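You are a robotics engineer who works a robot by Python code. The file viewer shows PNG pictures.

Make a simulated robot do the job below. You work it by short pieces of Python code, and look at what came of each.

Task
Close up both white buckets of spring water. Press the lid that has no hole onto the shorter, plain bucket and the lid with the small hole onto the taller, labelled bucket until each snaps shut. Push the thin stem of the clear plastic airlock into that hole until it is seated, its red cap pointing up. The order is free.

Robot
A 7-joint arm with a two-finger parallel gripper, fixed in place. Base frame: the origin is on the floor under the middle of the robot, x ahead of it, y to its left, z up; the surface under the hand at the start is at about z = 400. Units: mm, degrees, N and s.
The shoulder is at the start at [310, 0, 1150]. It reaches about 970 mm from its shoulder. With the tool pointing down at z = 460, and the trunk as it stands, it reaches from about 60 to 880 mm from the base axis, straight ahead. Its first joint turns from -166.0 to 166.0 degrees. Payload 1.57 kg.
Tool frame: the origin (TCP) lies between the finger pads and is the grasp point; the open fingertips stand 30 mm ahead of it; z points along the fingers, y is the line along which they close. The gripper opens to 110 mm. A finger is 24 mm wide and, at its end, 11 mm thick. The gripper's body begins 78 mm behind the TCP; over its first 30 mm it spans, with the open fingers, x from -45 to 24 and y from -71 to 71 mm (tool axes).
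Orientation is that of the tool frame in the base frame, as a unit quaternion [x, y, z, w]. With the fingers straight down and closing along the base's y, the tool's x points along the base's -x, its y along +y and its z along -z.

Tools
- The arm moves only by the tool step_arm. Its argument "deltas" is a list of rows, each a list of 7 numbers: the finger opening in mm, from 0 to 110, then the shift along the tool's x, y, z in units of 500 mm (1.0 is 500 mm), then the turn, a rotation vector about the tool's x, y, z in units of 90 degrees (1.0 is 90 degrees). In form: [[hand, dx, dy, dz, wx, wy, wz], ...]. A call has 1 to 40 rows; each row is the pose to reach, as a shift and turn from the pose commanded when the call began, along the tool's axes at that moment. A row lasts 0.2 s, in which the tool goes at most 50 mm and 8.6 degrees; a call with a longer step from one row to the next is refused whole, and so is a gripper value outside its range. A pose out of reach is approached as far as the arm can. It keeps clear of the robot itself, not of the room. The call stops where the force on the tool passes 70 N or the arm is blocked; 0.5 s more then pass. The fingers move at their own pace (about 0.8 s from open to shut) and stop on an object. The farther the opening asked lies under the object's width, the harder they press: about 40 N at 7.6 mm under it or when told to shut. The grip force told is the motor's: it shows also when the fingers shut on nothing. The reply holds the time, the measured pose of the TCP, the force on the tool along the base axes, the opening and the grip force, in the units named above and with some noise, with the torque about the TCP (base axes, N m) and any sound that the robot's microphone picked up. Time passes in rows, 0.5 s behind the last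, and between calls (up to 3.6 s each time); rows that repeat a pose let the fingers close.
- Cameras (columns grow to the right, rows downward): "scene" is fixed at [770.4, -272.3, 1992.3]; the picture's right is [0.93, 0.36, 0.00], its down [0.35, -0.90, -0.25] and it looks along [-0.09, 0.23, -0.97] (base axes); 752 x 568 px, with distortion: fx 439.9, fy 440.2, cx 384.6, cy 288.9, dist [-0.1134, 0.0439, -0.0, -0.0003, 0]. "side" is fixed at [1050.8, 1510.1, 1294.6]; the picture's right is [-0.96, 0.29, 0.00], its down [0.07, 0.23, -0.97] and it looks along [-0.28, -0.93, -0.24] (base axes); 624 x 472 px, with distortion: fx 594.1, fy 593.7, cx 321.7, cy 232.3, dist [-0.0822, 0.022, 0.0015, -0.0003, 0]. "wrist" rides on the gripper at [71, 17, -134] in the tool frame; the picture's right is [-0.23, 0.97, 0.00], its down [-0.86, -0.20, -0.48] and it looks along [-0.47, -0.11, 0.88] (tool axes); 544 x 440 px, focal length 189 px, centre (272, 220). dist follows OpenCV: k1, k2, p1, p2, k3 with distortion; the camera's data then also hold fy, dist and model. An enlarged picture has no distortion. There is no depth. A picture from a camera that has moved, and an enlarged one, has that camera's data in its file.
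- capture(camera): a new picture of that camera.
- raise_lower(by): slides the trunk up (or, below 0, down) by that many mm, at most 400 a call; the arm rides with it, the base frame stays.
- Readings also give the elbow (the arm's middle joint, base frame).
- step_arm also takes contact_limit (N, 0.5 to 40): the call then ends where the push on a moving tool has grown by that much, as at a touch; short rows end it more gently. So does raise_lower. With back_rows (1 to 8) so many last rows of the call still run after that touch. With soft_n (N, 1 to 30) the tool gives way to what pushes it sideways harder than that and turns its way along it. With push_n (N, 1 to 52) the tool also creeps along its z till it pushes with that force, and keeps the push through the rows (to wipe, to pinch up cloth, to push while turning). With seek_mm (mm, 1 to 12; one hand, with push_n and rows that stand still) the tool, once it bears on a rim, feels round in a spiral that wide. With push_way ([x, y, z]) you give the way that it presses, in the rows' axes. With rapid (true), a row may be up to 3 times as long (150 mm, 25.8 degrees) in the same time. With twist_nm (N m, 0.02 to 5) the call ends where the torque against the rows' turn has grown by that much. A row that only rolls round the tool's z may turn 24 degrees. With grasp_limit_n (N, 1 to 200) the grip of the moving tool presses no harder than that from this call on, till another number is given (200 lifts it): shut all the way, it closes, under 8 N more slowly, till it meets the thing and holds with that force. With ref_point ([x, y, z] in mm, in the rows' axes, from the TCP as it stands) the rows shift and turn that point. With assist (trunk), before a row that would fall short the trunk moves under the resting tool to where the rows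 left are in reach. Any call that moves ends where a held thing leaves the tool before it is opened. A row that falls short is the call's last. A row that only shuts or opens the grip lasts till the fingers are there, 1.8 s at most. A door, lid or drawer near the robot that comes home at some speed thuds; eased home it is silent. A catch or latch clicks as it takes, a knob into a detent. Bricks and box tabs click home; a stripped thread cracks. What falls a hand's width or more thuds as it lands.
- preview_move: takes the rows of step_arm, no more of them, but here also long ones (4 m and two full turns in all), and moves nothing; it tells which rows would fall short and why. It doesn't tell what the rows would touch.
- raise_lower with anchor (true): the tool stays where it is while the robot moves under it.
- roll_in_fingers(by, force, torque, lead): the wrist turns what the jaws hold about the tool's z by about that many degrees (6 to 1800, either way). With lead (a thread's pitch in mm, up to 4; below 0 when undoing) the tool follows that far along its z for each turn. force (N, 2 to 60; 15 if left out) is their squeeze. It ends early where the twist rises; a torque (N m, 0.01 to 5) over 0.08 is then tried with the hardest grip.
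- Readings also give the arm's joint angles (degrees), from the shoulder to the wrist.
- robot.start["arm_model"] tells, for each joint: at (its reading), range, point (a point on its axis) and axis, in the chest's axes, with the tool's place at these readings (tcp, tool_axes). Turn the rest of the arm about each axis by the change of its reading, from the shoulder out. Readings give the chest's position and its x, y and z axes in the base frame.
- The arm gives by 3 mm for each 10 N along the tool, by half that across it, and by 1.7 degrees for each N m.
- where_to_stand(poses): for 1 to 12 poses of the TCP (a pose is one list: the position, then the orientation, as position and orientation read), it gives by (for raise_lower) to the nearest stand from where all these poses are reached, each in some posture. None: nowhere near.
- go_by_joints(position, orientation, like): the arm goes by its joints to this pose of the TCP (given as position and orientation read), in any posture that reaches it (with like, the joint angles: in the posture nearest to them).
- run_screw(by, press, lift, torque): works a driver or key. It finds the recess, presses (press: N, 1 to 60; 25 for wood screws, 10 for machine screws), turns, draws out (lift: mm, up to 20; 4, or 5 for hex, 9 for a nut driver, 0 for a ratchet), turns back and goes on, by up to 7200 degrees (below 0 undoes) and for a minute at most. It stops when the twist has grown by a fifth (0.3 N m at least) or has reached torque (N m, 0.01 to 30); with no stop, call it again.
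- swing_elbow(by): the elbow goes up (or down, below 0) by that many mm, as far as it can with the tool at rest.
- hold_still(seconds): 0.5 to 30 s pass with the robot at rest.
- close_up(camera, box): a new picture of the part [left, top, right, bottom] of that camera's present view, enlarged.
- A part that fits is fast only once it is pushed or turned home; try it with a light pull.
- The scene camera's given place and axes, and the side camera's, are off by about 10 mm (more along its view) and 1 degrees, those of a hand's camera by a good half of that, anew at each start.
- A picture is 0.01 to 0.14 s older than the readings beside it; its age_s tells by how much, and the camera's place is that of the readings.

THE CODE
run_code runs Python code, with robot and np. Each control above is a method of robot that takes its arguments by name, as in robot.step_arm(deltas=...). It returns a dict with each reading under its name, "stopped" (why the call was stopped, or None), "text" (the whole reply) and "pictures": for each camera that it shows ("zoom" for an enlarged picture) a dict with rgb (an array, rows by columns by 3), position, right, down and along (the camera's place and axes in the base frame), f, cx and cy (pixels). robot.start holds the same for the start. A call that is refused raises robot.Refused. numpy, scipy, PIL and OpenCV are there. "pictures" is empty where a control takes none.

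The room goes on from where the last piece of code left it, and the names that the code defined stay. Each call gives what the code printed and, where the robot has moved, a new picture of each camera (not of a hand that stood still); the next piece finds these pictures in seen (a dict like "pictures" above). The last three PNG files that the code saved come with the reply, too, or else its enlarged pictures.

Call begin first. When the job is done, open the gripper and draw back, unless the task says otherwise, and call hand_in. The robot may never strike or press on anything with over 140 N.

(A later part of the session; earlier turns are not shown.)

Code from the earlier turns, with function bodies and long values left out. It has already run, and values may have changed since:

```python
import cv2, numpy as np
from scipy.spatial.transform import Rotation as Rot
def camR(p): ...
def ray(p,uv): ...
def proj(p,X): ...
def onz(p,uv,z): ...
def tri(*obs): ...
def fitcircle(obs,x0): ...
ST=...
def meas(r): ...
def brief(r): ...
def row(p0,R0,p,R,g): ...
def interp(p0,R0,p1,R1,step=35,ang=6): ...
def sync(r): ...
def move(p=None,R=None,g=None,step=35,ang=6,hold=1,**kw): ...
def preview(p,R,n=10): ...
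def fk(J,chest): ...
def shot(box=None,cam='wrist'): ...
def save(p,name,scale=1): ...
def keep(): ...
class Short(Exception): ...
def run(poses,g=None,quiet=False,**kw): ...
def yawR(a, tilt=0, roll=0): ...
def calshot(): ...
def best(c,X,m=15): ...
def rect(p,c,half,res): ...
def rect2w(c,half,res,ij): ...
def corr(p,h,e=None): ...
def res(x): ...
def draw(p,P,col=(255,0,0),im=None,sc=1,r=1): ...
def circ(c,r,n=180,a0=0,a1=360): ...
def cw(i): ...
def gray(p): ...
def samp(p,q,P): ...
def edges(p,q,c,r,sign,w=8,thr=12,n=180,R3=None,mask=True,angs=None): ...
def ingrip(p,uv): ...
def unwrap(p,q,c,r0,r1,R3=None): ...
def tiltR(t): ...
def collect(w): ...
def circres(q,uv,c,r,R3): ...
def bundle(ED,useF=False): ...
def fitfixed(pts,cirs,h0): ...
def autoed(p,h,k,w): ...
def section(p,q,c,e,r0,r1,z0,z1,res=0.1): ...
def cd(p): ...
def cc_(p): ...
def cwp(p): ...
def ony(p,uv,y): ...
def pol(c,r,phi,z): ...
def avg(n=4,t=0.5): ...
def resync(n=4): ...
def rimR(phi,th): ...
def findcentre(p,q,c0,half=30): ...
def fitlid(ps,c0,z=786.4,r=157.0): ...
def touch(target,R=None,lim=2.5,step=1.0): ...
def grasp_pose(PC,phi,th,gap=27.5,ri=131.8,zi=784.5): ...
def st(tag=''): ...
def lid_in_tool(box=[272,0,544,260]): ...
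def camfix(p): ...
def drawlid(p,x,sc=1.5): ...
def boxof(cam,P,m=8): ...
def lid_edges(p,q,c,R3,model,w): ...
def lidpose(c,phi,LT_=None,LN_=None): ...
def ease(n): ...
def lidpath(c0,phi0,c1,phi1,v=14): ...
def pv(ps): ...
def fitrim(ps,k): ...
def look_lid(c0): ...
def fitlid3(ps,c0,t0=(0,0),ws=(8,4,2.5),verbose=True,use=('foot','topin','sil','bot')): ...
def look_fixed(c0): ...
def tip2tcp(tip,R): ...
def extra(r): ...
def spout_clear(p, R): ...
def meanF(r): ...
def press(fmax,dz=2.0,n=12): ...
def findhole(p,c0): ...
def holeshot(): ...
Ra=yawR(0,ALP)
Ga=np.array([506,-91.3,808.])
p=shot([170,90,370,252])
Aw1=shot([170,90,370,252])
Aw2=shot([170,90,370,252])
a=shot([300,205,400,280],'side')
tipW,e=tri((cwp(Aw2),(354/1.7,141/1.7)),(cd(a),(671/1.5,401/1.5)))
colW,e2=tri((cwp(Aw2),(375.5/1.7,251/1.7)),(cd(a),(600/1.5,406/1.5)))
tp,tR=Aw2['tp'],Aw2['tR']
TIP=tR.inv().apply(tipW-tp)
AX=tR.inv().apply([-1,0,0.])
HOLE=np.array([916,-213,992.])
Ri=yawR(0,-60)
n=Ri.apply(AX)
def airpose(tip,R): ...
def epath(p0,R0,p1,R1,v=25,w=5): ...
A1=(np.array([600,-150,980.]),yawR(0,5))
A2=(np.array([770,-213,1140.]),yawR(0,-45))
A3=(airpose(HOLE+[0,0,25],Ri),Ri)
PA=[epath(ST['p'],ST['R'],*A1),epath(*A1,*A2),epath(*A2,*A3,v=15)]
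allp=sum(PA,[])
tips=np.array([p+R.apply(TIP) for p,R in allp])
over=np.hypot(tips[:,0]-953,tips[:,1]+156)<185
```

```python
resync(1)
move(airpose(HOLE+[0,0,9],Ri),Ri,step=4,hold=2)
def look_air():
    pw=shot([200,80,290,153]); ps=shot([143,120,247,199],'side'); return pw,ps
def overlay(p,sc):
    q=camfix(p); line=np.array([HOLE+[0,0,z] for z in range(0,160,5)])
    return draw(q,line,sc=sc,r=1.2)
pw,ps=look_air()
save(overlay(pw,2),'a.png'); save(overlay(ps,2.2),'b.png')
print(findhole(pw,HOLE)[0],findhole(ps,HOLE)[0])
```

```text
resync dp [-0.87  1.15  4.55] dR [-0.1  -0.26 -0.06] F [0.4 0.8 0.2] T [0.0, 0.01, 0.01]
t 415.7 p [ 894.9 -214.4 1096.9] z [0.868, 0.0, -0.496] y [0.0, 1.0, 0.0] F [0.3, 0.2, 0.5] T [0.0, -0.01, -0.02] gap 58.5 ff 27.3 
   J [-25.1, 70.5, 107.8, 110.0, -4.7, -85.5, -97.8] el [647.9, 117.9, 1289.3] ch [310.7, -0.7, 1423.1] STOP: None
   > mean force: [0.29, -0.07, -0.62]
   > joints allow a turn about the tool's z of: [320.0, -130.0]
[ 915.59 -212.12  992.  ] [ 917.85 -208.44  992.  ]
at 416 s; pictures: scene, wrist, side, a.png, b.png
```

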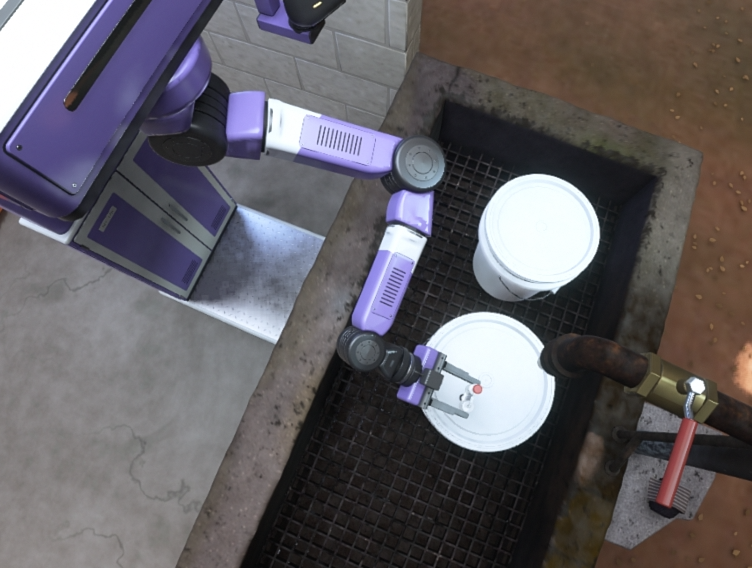

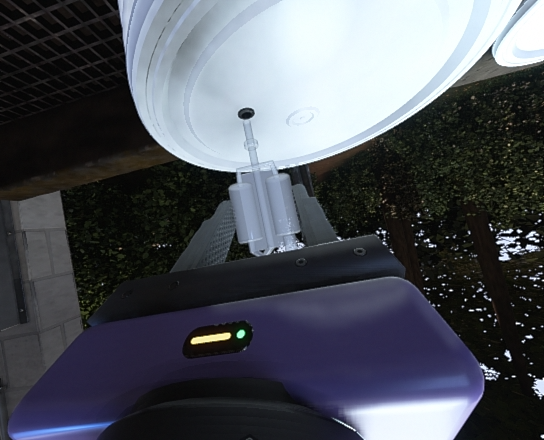

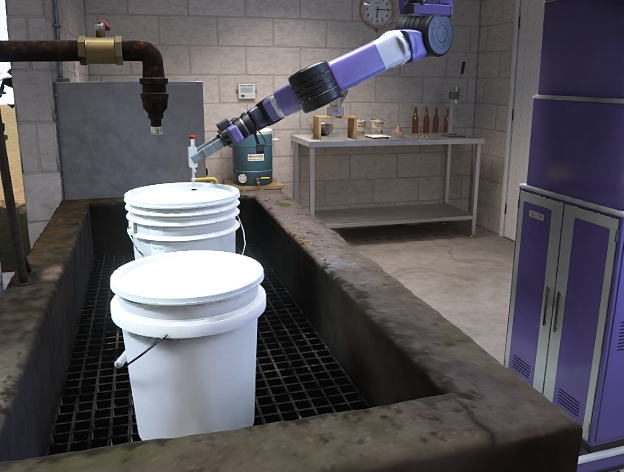

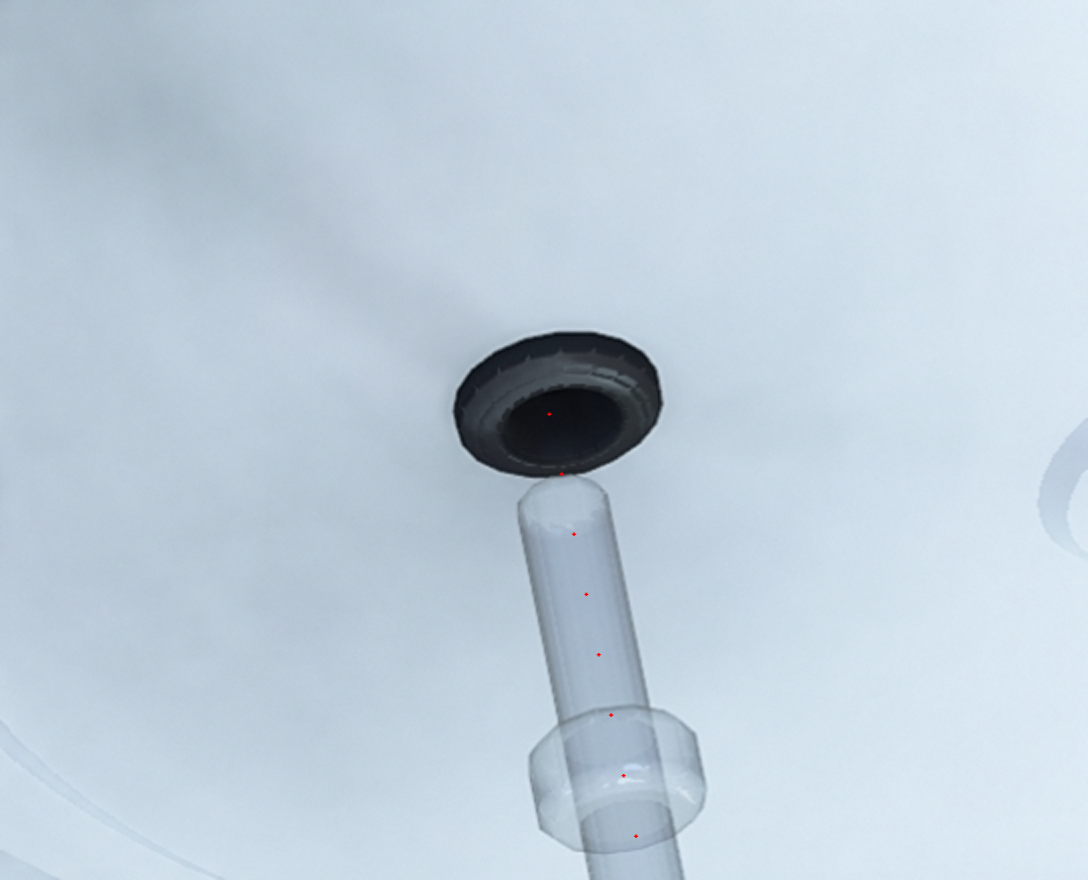

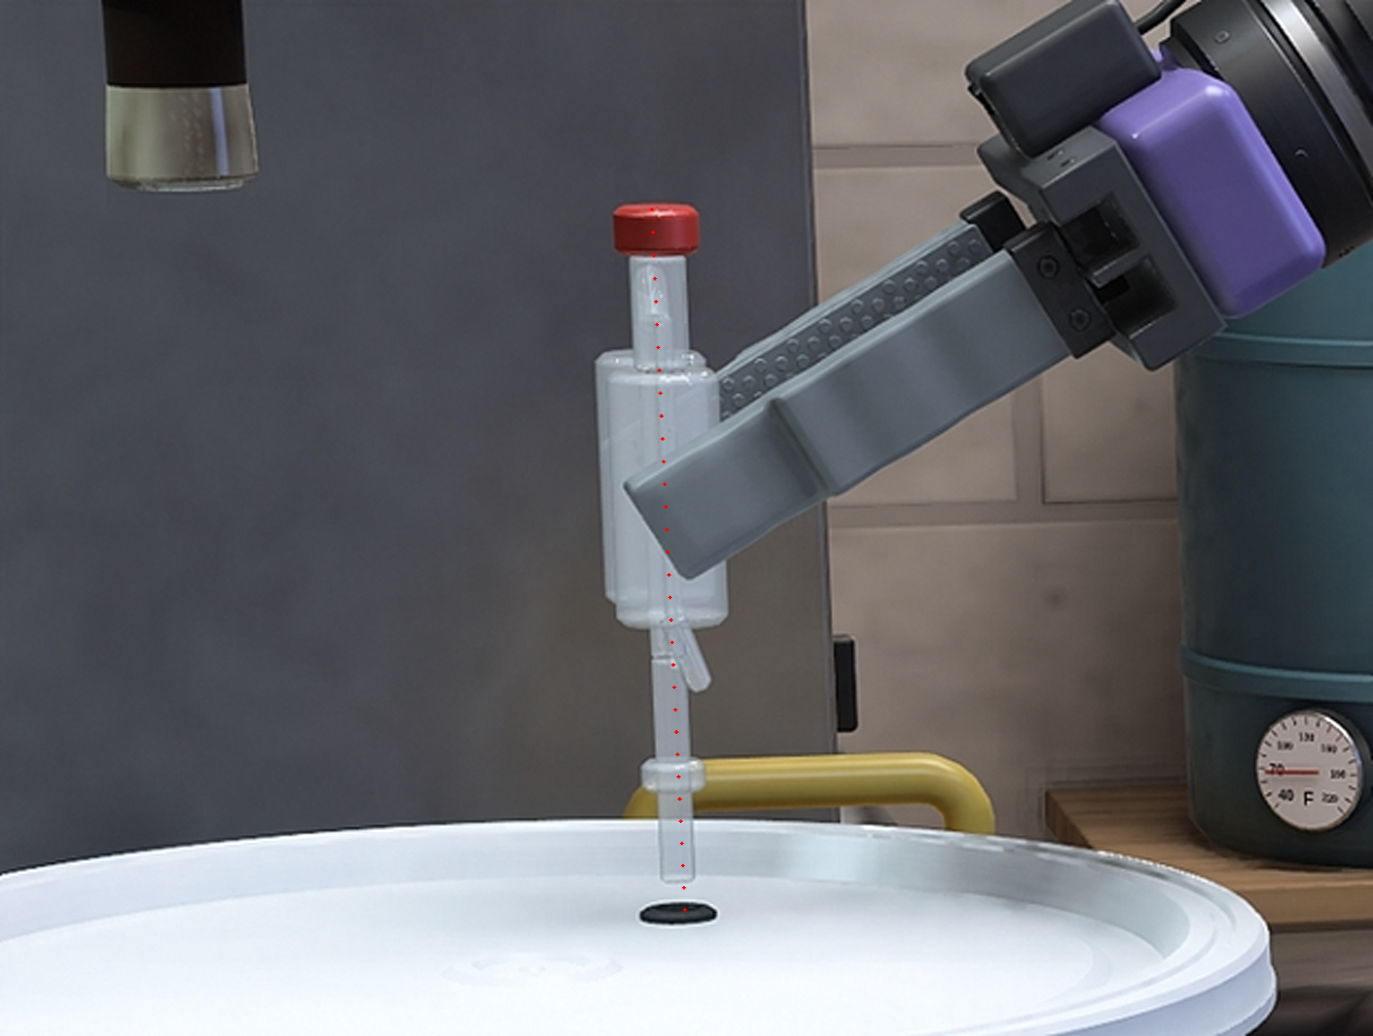

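```python
move(ST['p']+[0,1.3,-2],step=1,hold=2)
pw,ps=look_air(); save(pw,'a.png',2); save(ps,'b.png',2.2)
```

```text
t 416.8 p [ 894.6 -213.7 1095.1] z [0.868, 0.0, -0.496] y [0.0, 1.0, 0.0] F [-0.3, -0.7, 0.0] T [0.01, 0.02, -0.03] gap 58.5 ff 27.6 
   J [-25.0, 70.9, 108.3, 109.9, -5.0, -85.2, -98.5] el [647.9, 117.8, 1292.3] ch [310.7, -0.7, 1423.6] STOP: None
   > mean force: [0.4, 0.15, -0.37]
   > joints allow a turn about the tool's z of: [320.0, -130.0]
at 417 s; pictures: scene, wrist, side, a.png, b.png
```

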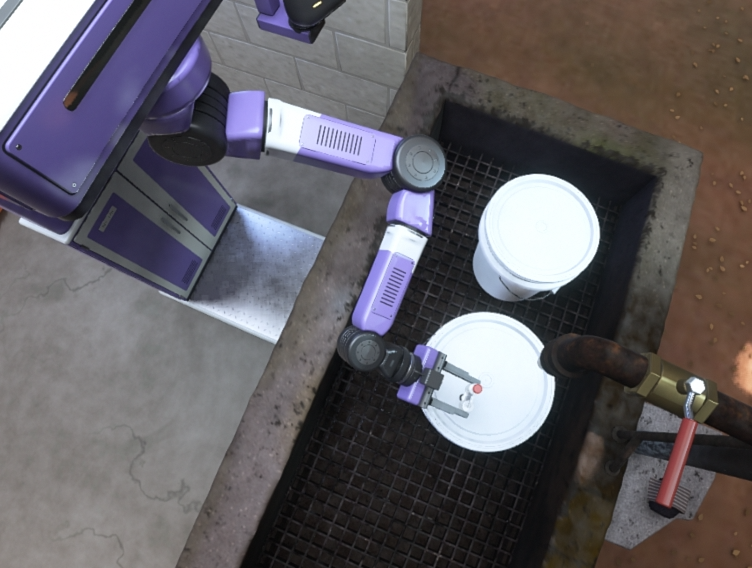

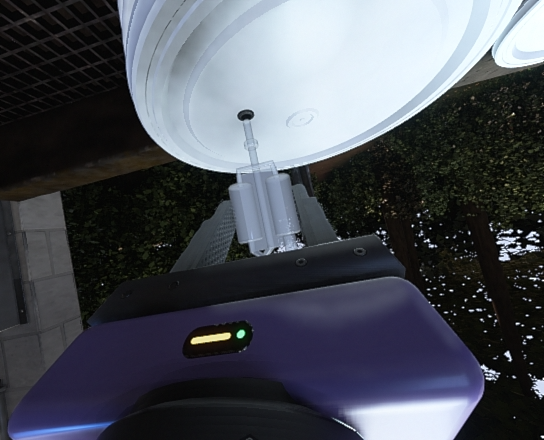

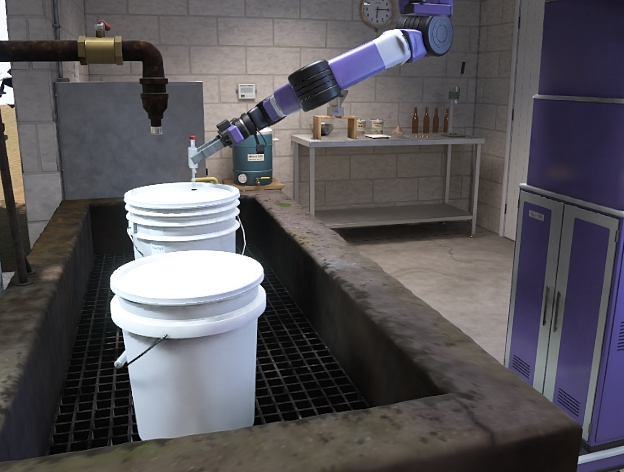

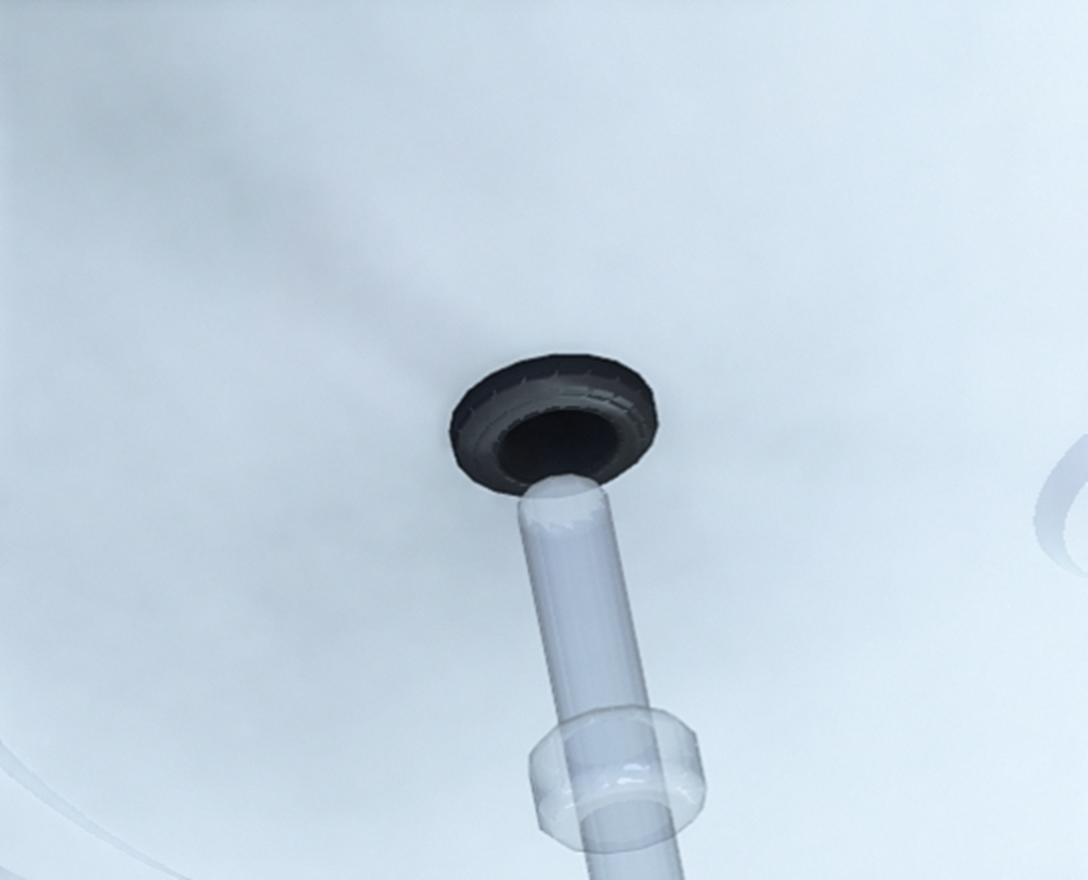

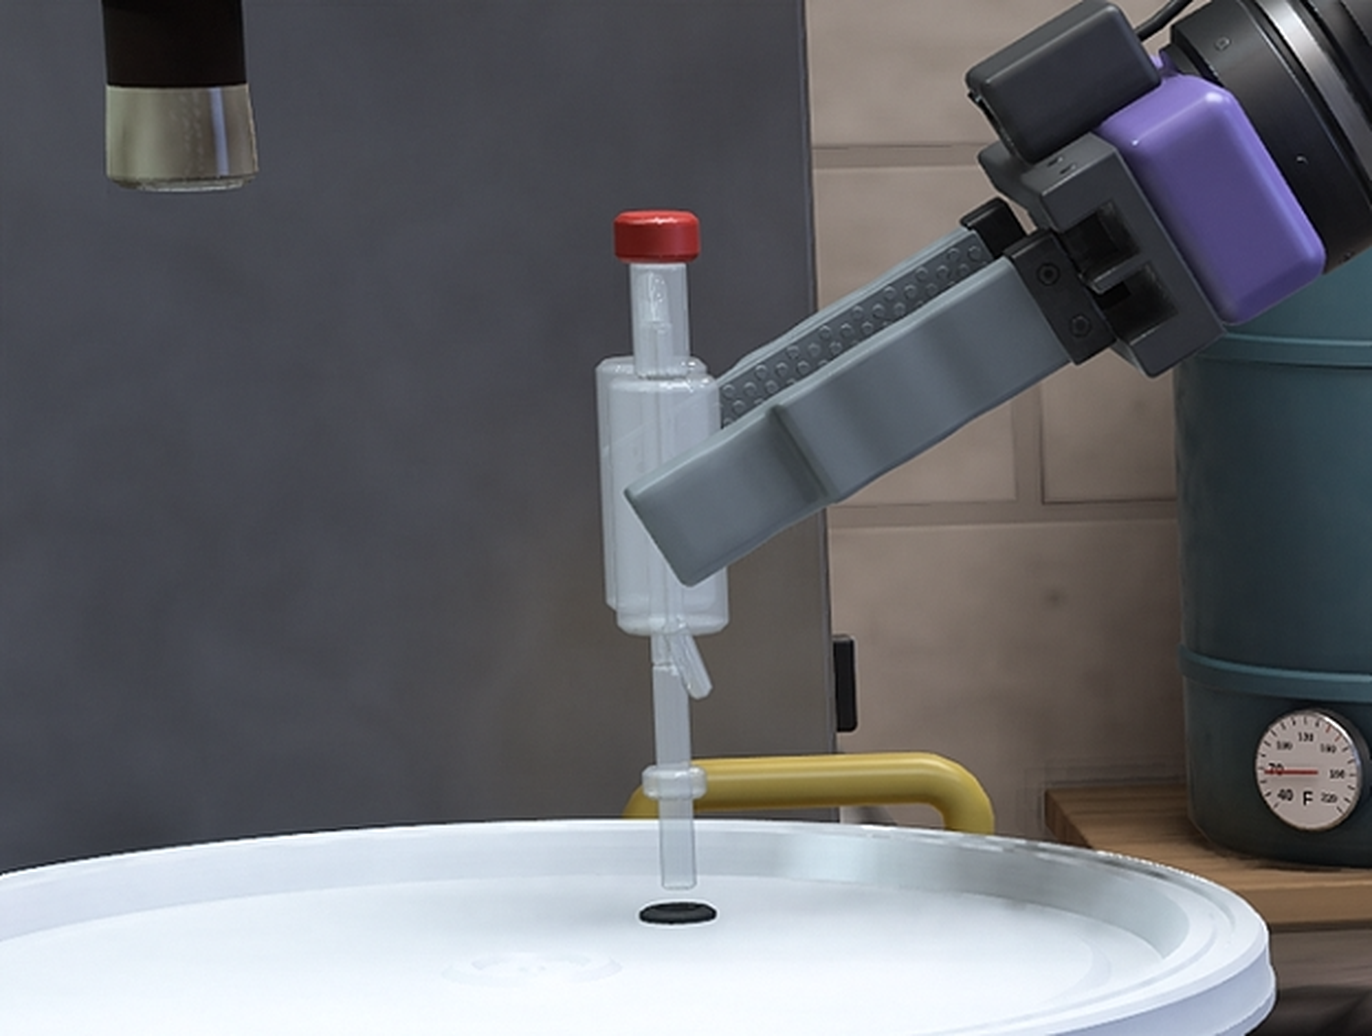

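```python
move(ST['p']+[0.2,0.7,-1],step=1,hold=1,quiet=True)
pre=ST['p'].copy()
r=move(ST['p']+[0,0,-30],step=0.7,hold=0,contact_limit=4)
st('in')
pw,ps=look_air(); save(pw,'a.png',2); save(ps,'b.png',2.2)
```

```text
t 426.1 p [ 896.3 -212.  1068.6] z [0.867, -0.003, -0.498] y [0.002, 1.0, -0.003] F [2.2, 1.3, 2.5] T [-0.03, 0.0, 0.06] gap 58.5 ff 27.8 
   J [-24.8, 68.8, 110.4, 107.1, -2.3, -83.2, -99.9] el [645.4, 114.3, 1275.4] ch [309.6, 0.7, 1424.8] STOP: stopped in row 40: the force on the tool changed by as much as was asked; the commanded pose now lies on the row's line, as far along as the tool got
   > joints allow a turn about the tool's z of: [320.0, -130.0]
   > heard: snap
   > stopped in row 40: the force on the tool changed by as much as was asked; the commanded pose now lies on the row's line, as far along as the tool got
in [ 896.3 -212.  1068.6] F [ 2.3  -0.1   2.55] T [-0.055, 0.025, 0.065] gap 58.5 27.1 th 60.16
at 427 s; pictures: scene, wrist, side, a.png, b.png
```

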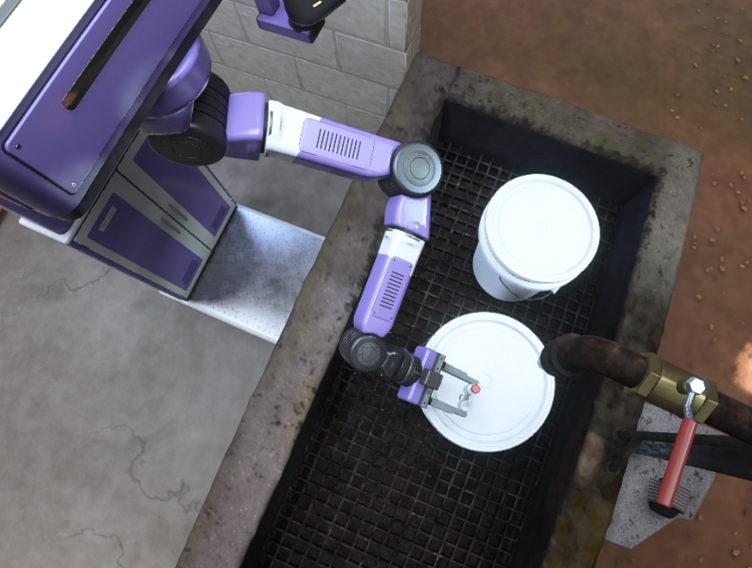

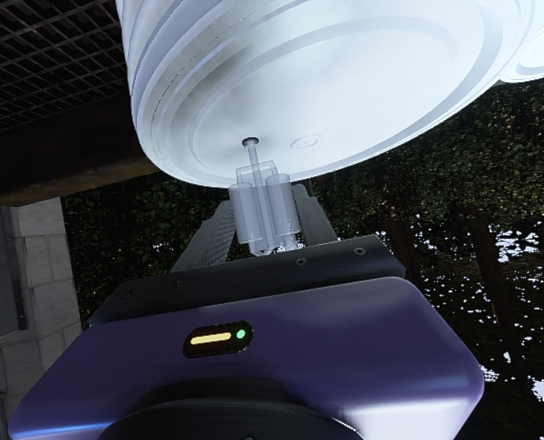

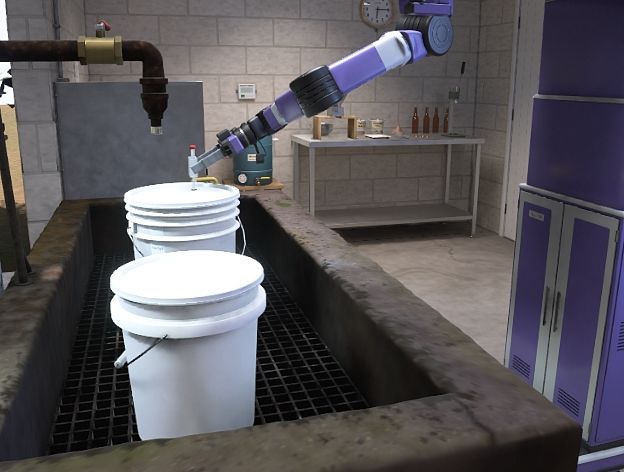

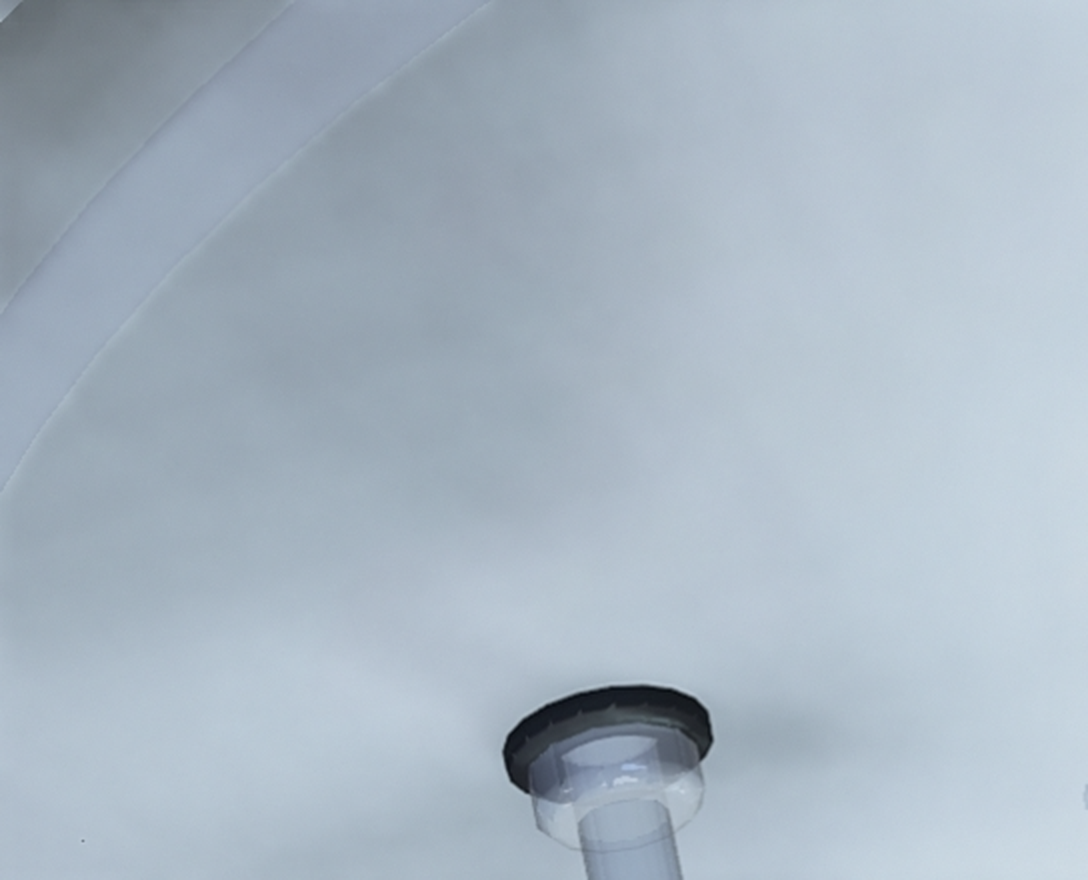

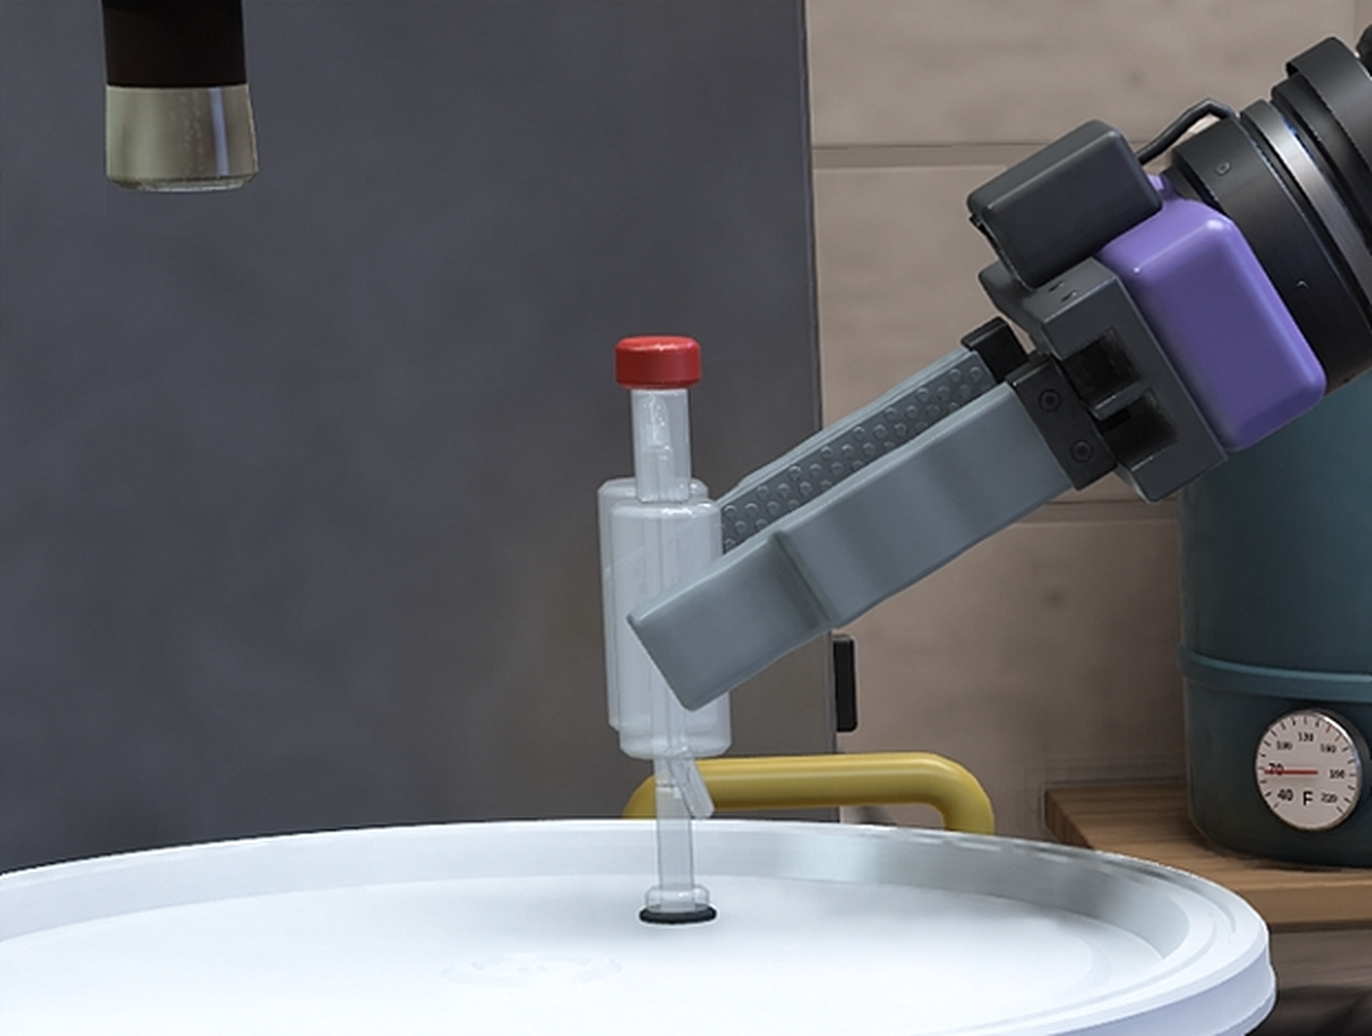

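```python
for dz in (-1.0,-1.0,2.0,0.8,0.6):
    r=move(ST['p']+[0,0,dz],step=0.5,hold=3,quiet=True); F=meanF(r)
    print(dz,'cmd',ST['p'],'pos',r['position'],'F',F,[l for l in extra(r) if 'mean' not in l])
    if F[2]<-2: break
pw2,ps2=look_air(); save(np.dstack([gray(ps),gray(ps2),gray(ps2)]),'a.png',2)
```

```text
-1.0 cmd [ 896.3 -212.  1067.6] pos [896.3, -212.1, 1068.6] F [2.42 0.58 2.55] []
-1.0 cmd [ 896.3 -212.  1066.6] pos [896.3, -212.0, 1068.5] F [ 4.36 -1.32  6.51] []
2.0 cmd [ 896.3 -212.  1068.6] pos [896.3, -212.1, 1068.5] F [ 1.44 -0.17  1.73] []
0.8 cmd [ 896.3 -212.  1069.4] pos [896.3, -212.1, 1068.6] F [ 2.73  0.62 -1.5 ] []
0.6 cmd [ 896.3 -212.  1070. ] pos [896.3, -212.1, 1068.6] F [ 3.19  0.44 -3.17] []
at 433 s; pictures: scene, wrist, side, a.png
```

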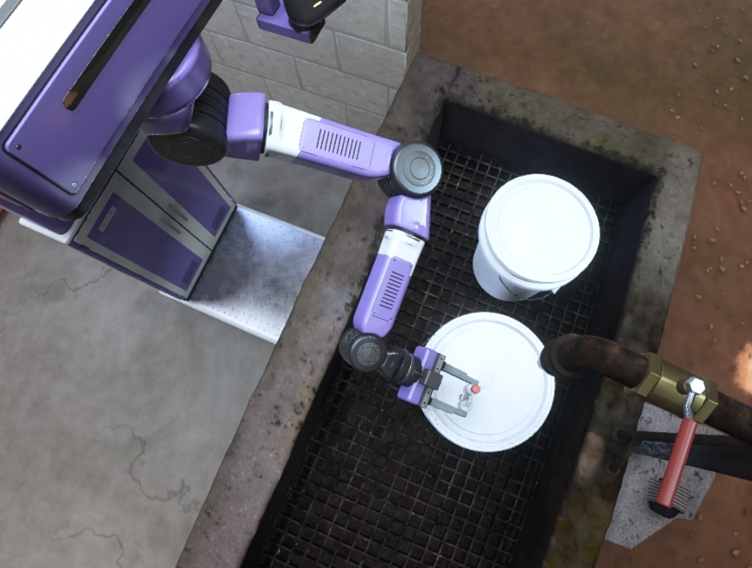

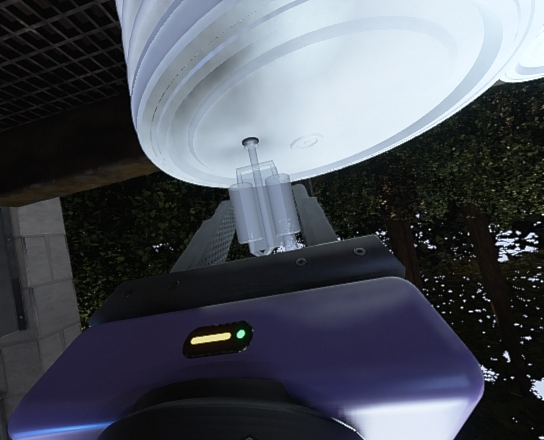

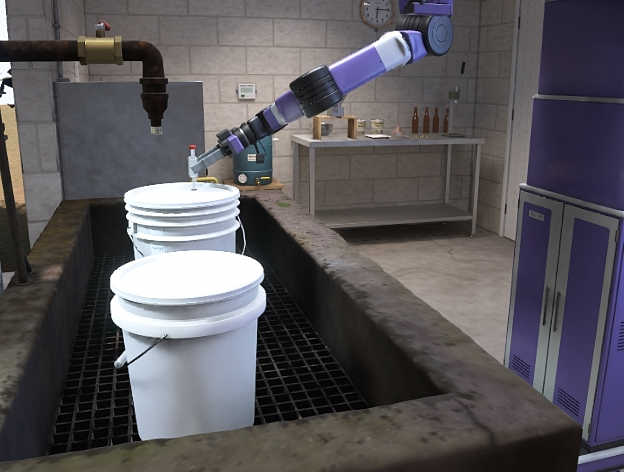

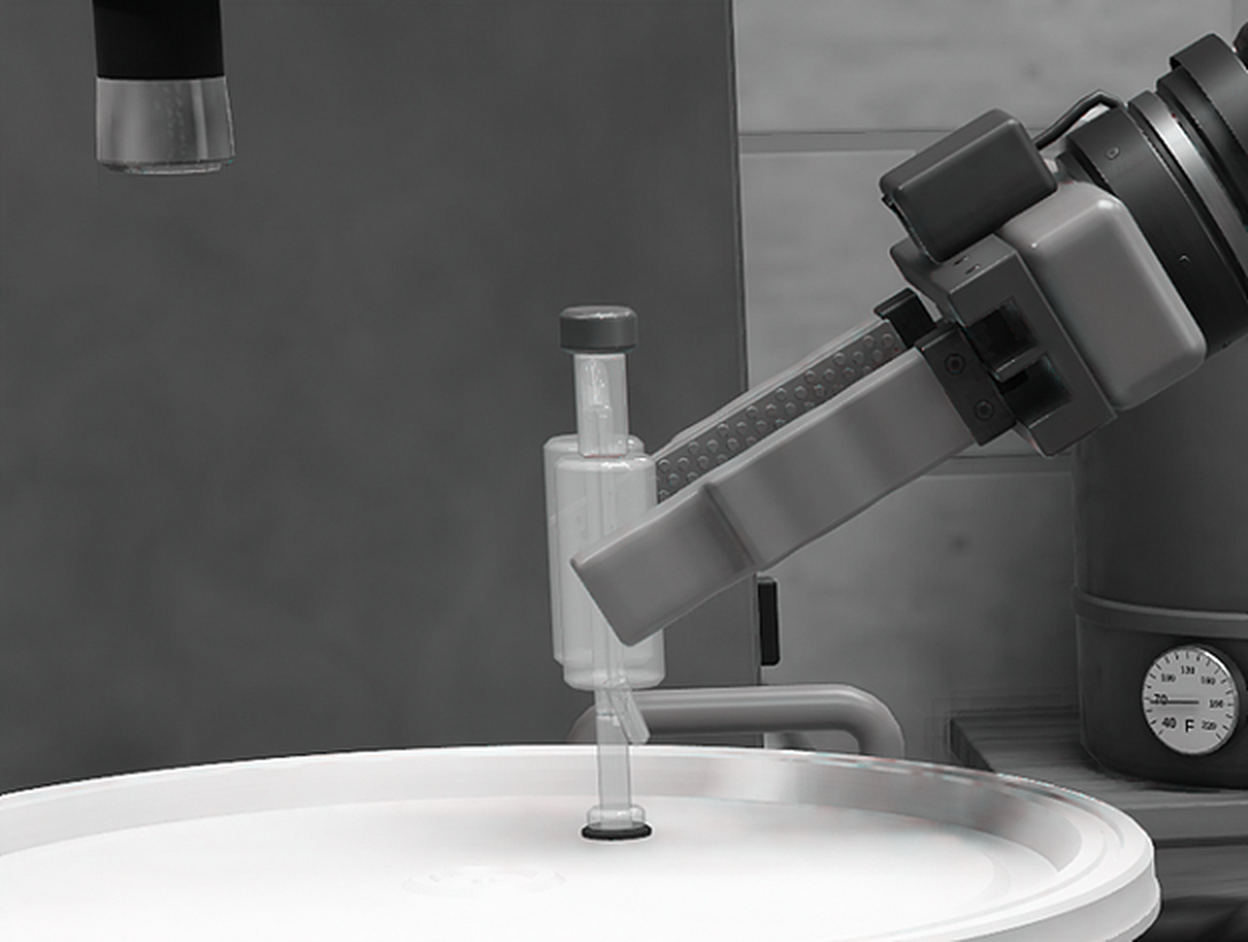

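```python
r=move(ST['p']+[0.4,0,-1.3],step=0.5,hold=2,quiet=True); print(meanF(r),extra(r))
r=move(g=90,hold=5,quiet=True); print(r['finger_gap'],extra(r))
r=move(ST['p']-ST['R'].apply([0,0,70]),step=8,hold=1)
pw=shot([190,60,340,181]); save(pw,'a.png',1.6)
tgt=(np.array([680,-260,1130.]),yawR(0,-20))
ps_=epath(ST['p'],ST['R'],*tgt)
if pv(ps_): run(ps_+[ps_[-1]],g=110)
r=robot.hold_still(seconds=3); print(extra(r))
psd,psc,xT=look_fixed([952.5,-156.5,991]); psd2,psc2,xS=look_fixed([977,296,903])
a=shot([90,130,290,345],'side'); save(a,'b.png',2)
b=shot([390,160,630,465],'scene'); save(b,'c.png',1.5)
```

```text
[0.82 0.72 0.94] ['mean force: [0.82, 0.72, 0.94]']
90.5 ['mean force: [0.15, 0.2, 0.41]']
t 438.1 p [ 833.5 -212.1 1103.9] z [0.868, -0.002, -0.496] y [0.001, 1.0, -0.002] F [-0.3, 0.3, 0.0] T [-0.04, 0.02, 0.03] gap 90.5 ff 0.1 
   J [-26.1, 69.4, 110.4, 120.0, -2.6, -94.8, -99.9] el [642.4, 122.0, 1277.7] ch [310.6, 0.3, 1426.2] STOP: None
   > joints allow a turn about the tool's z of: [320.0, -130.0]
every row is in reach
t 441.2 p [ 676.9 -262.4 1129.1] z [0.337, 0.004, -0.941] y [-0.003, 1.0, 0.004] F [-0.1, 0.1, -0.1] T [0.01, 0.0, -0.01] gap 110.1 ff 0.1 
   J [-16.0, 78.2, 94.1, 126.5, -59.4, -100.7, -108.4] el [681.2, 64.8, 1344.9] ch [310.6, 0.1, 1426.4] STOP: None
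   > joints allow a turn about the tool's z of: [290.0, -70.0]
['mean force: [0.08, -0.03, 0.0]']
lid [ 952.16 -156.63  990.52   -0.53   -0.25] med 0.29 272
lid [976.66 295.87 902.82   0.31  -0.03] med 0.19 322
at 444 s; pictures: scene, wrist, side, a.png, b.png, c.png
```

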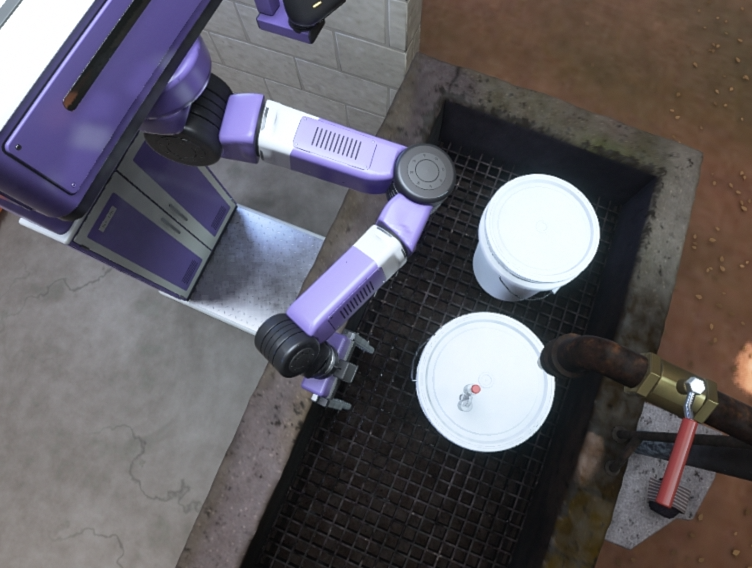

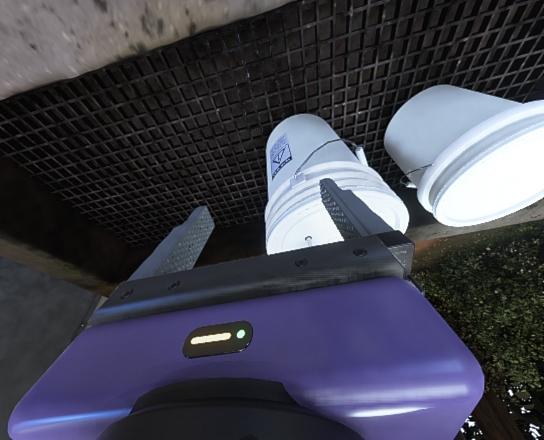

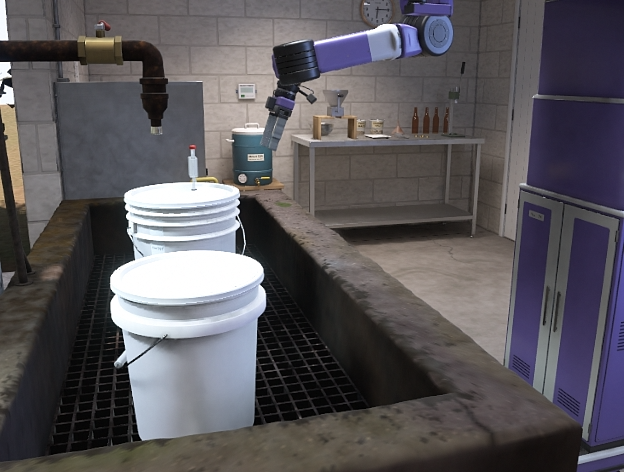

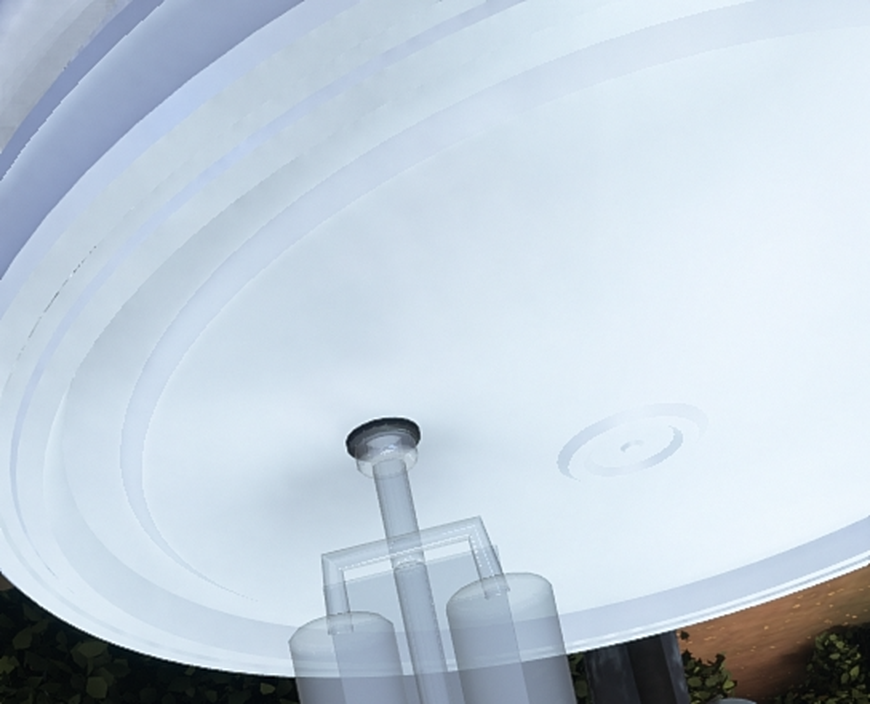

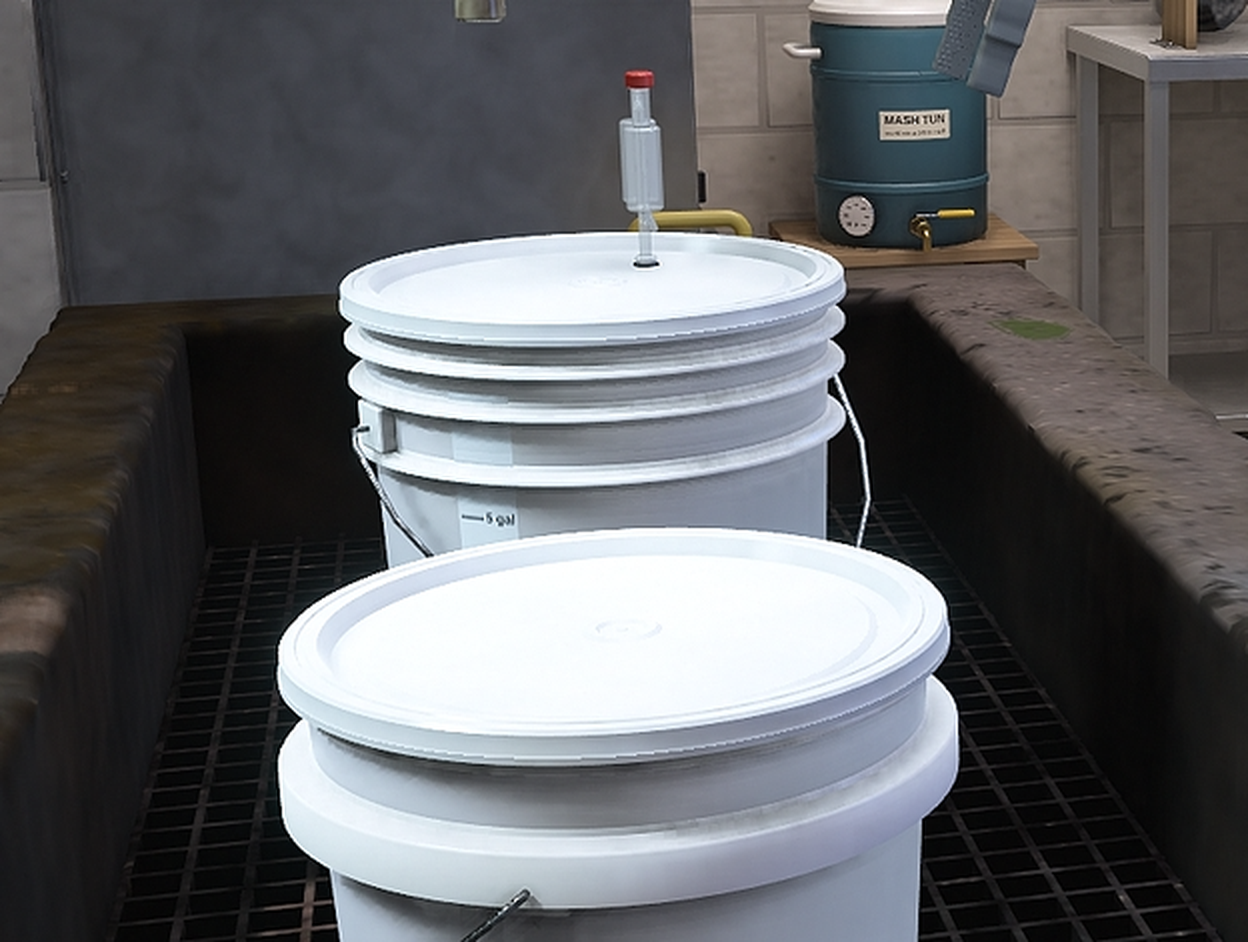

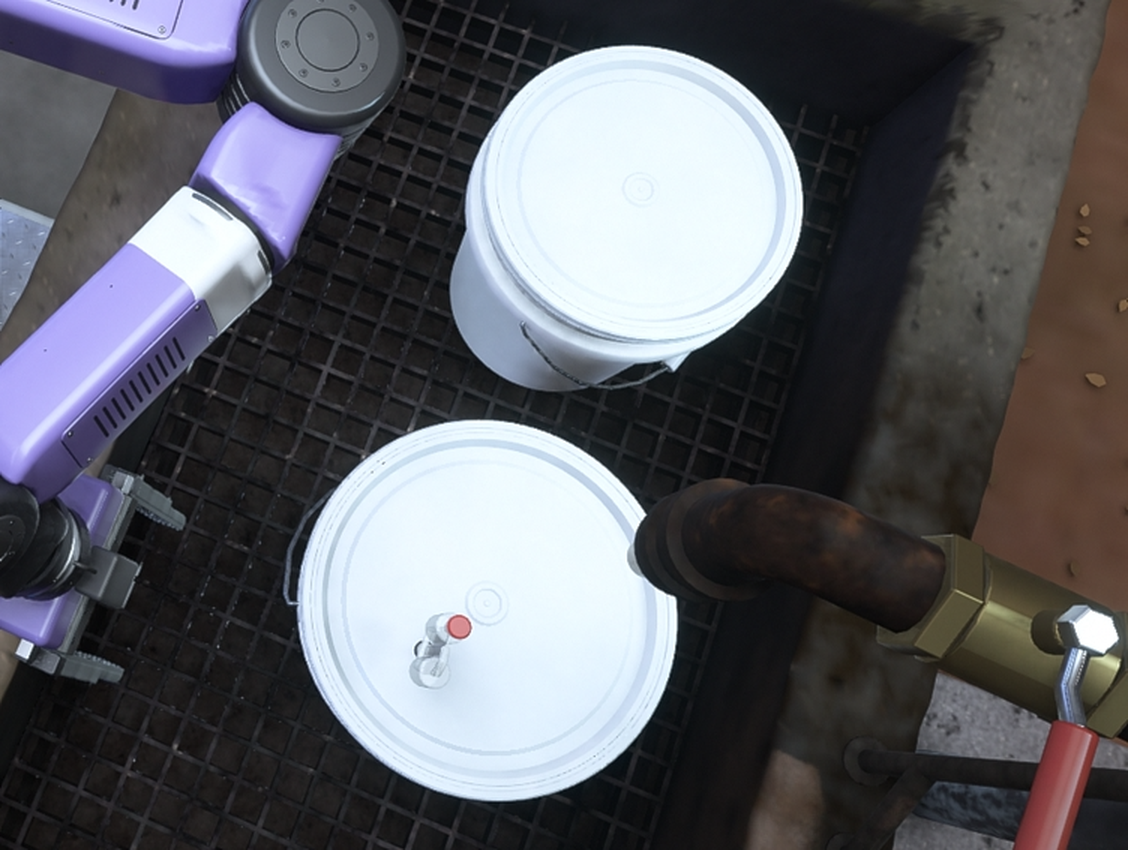

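Request:
hand_in()

```text
Handed in.
```

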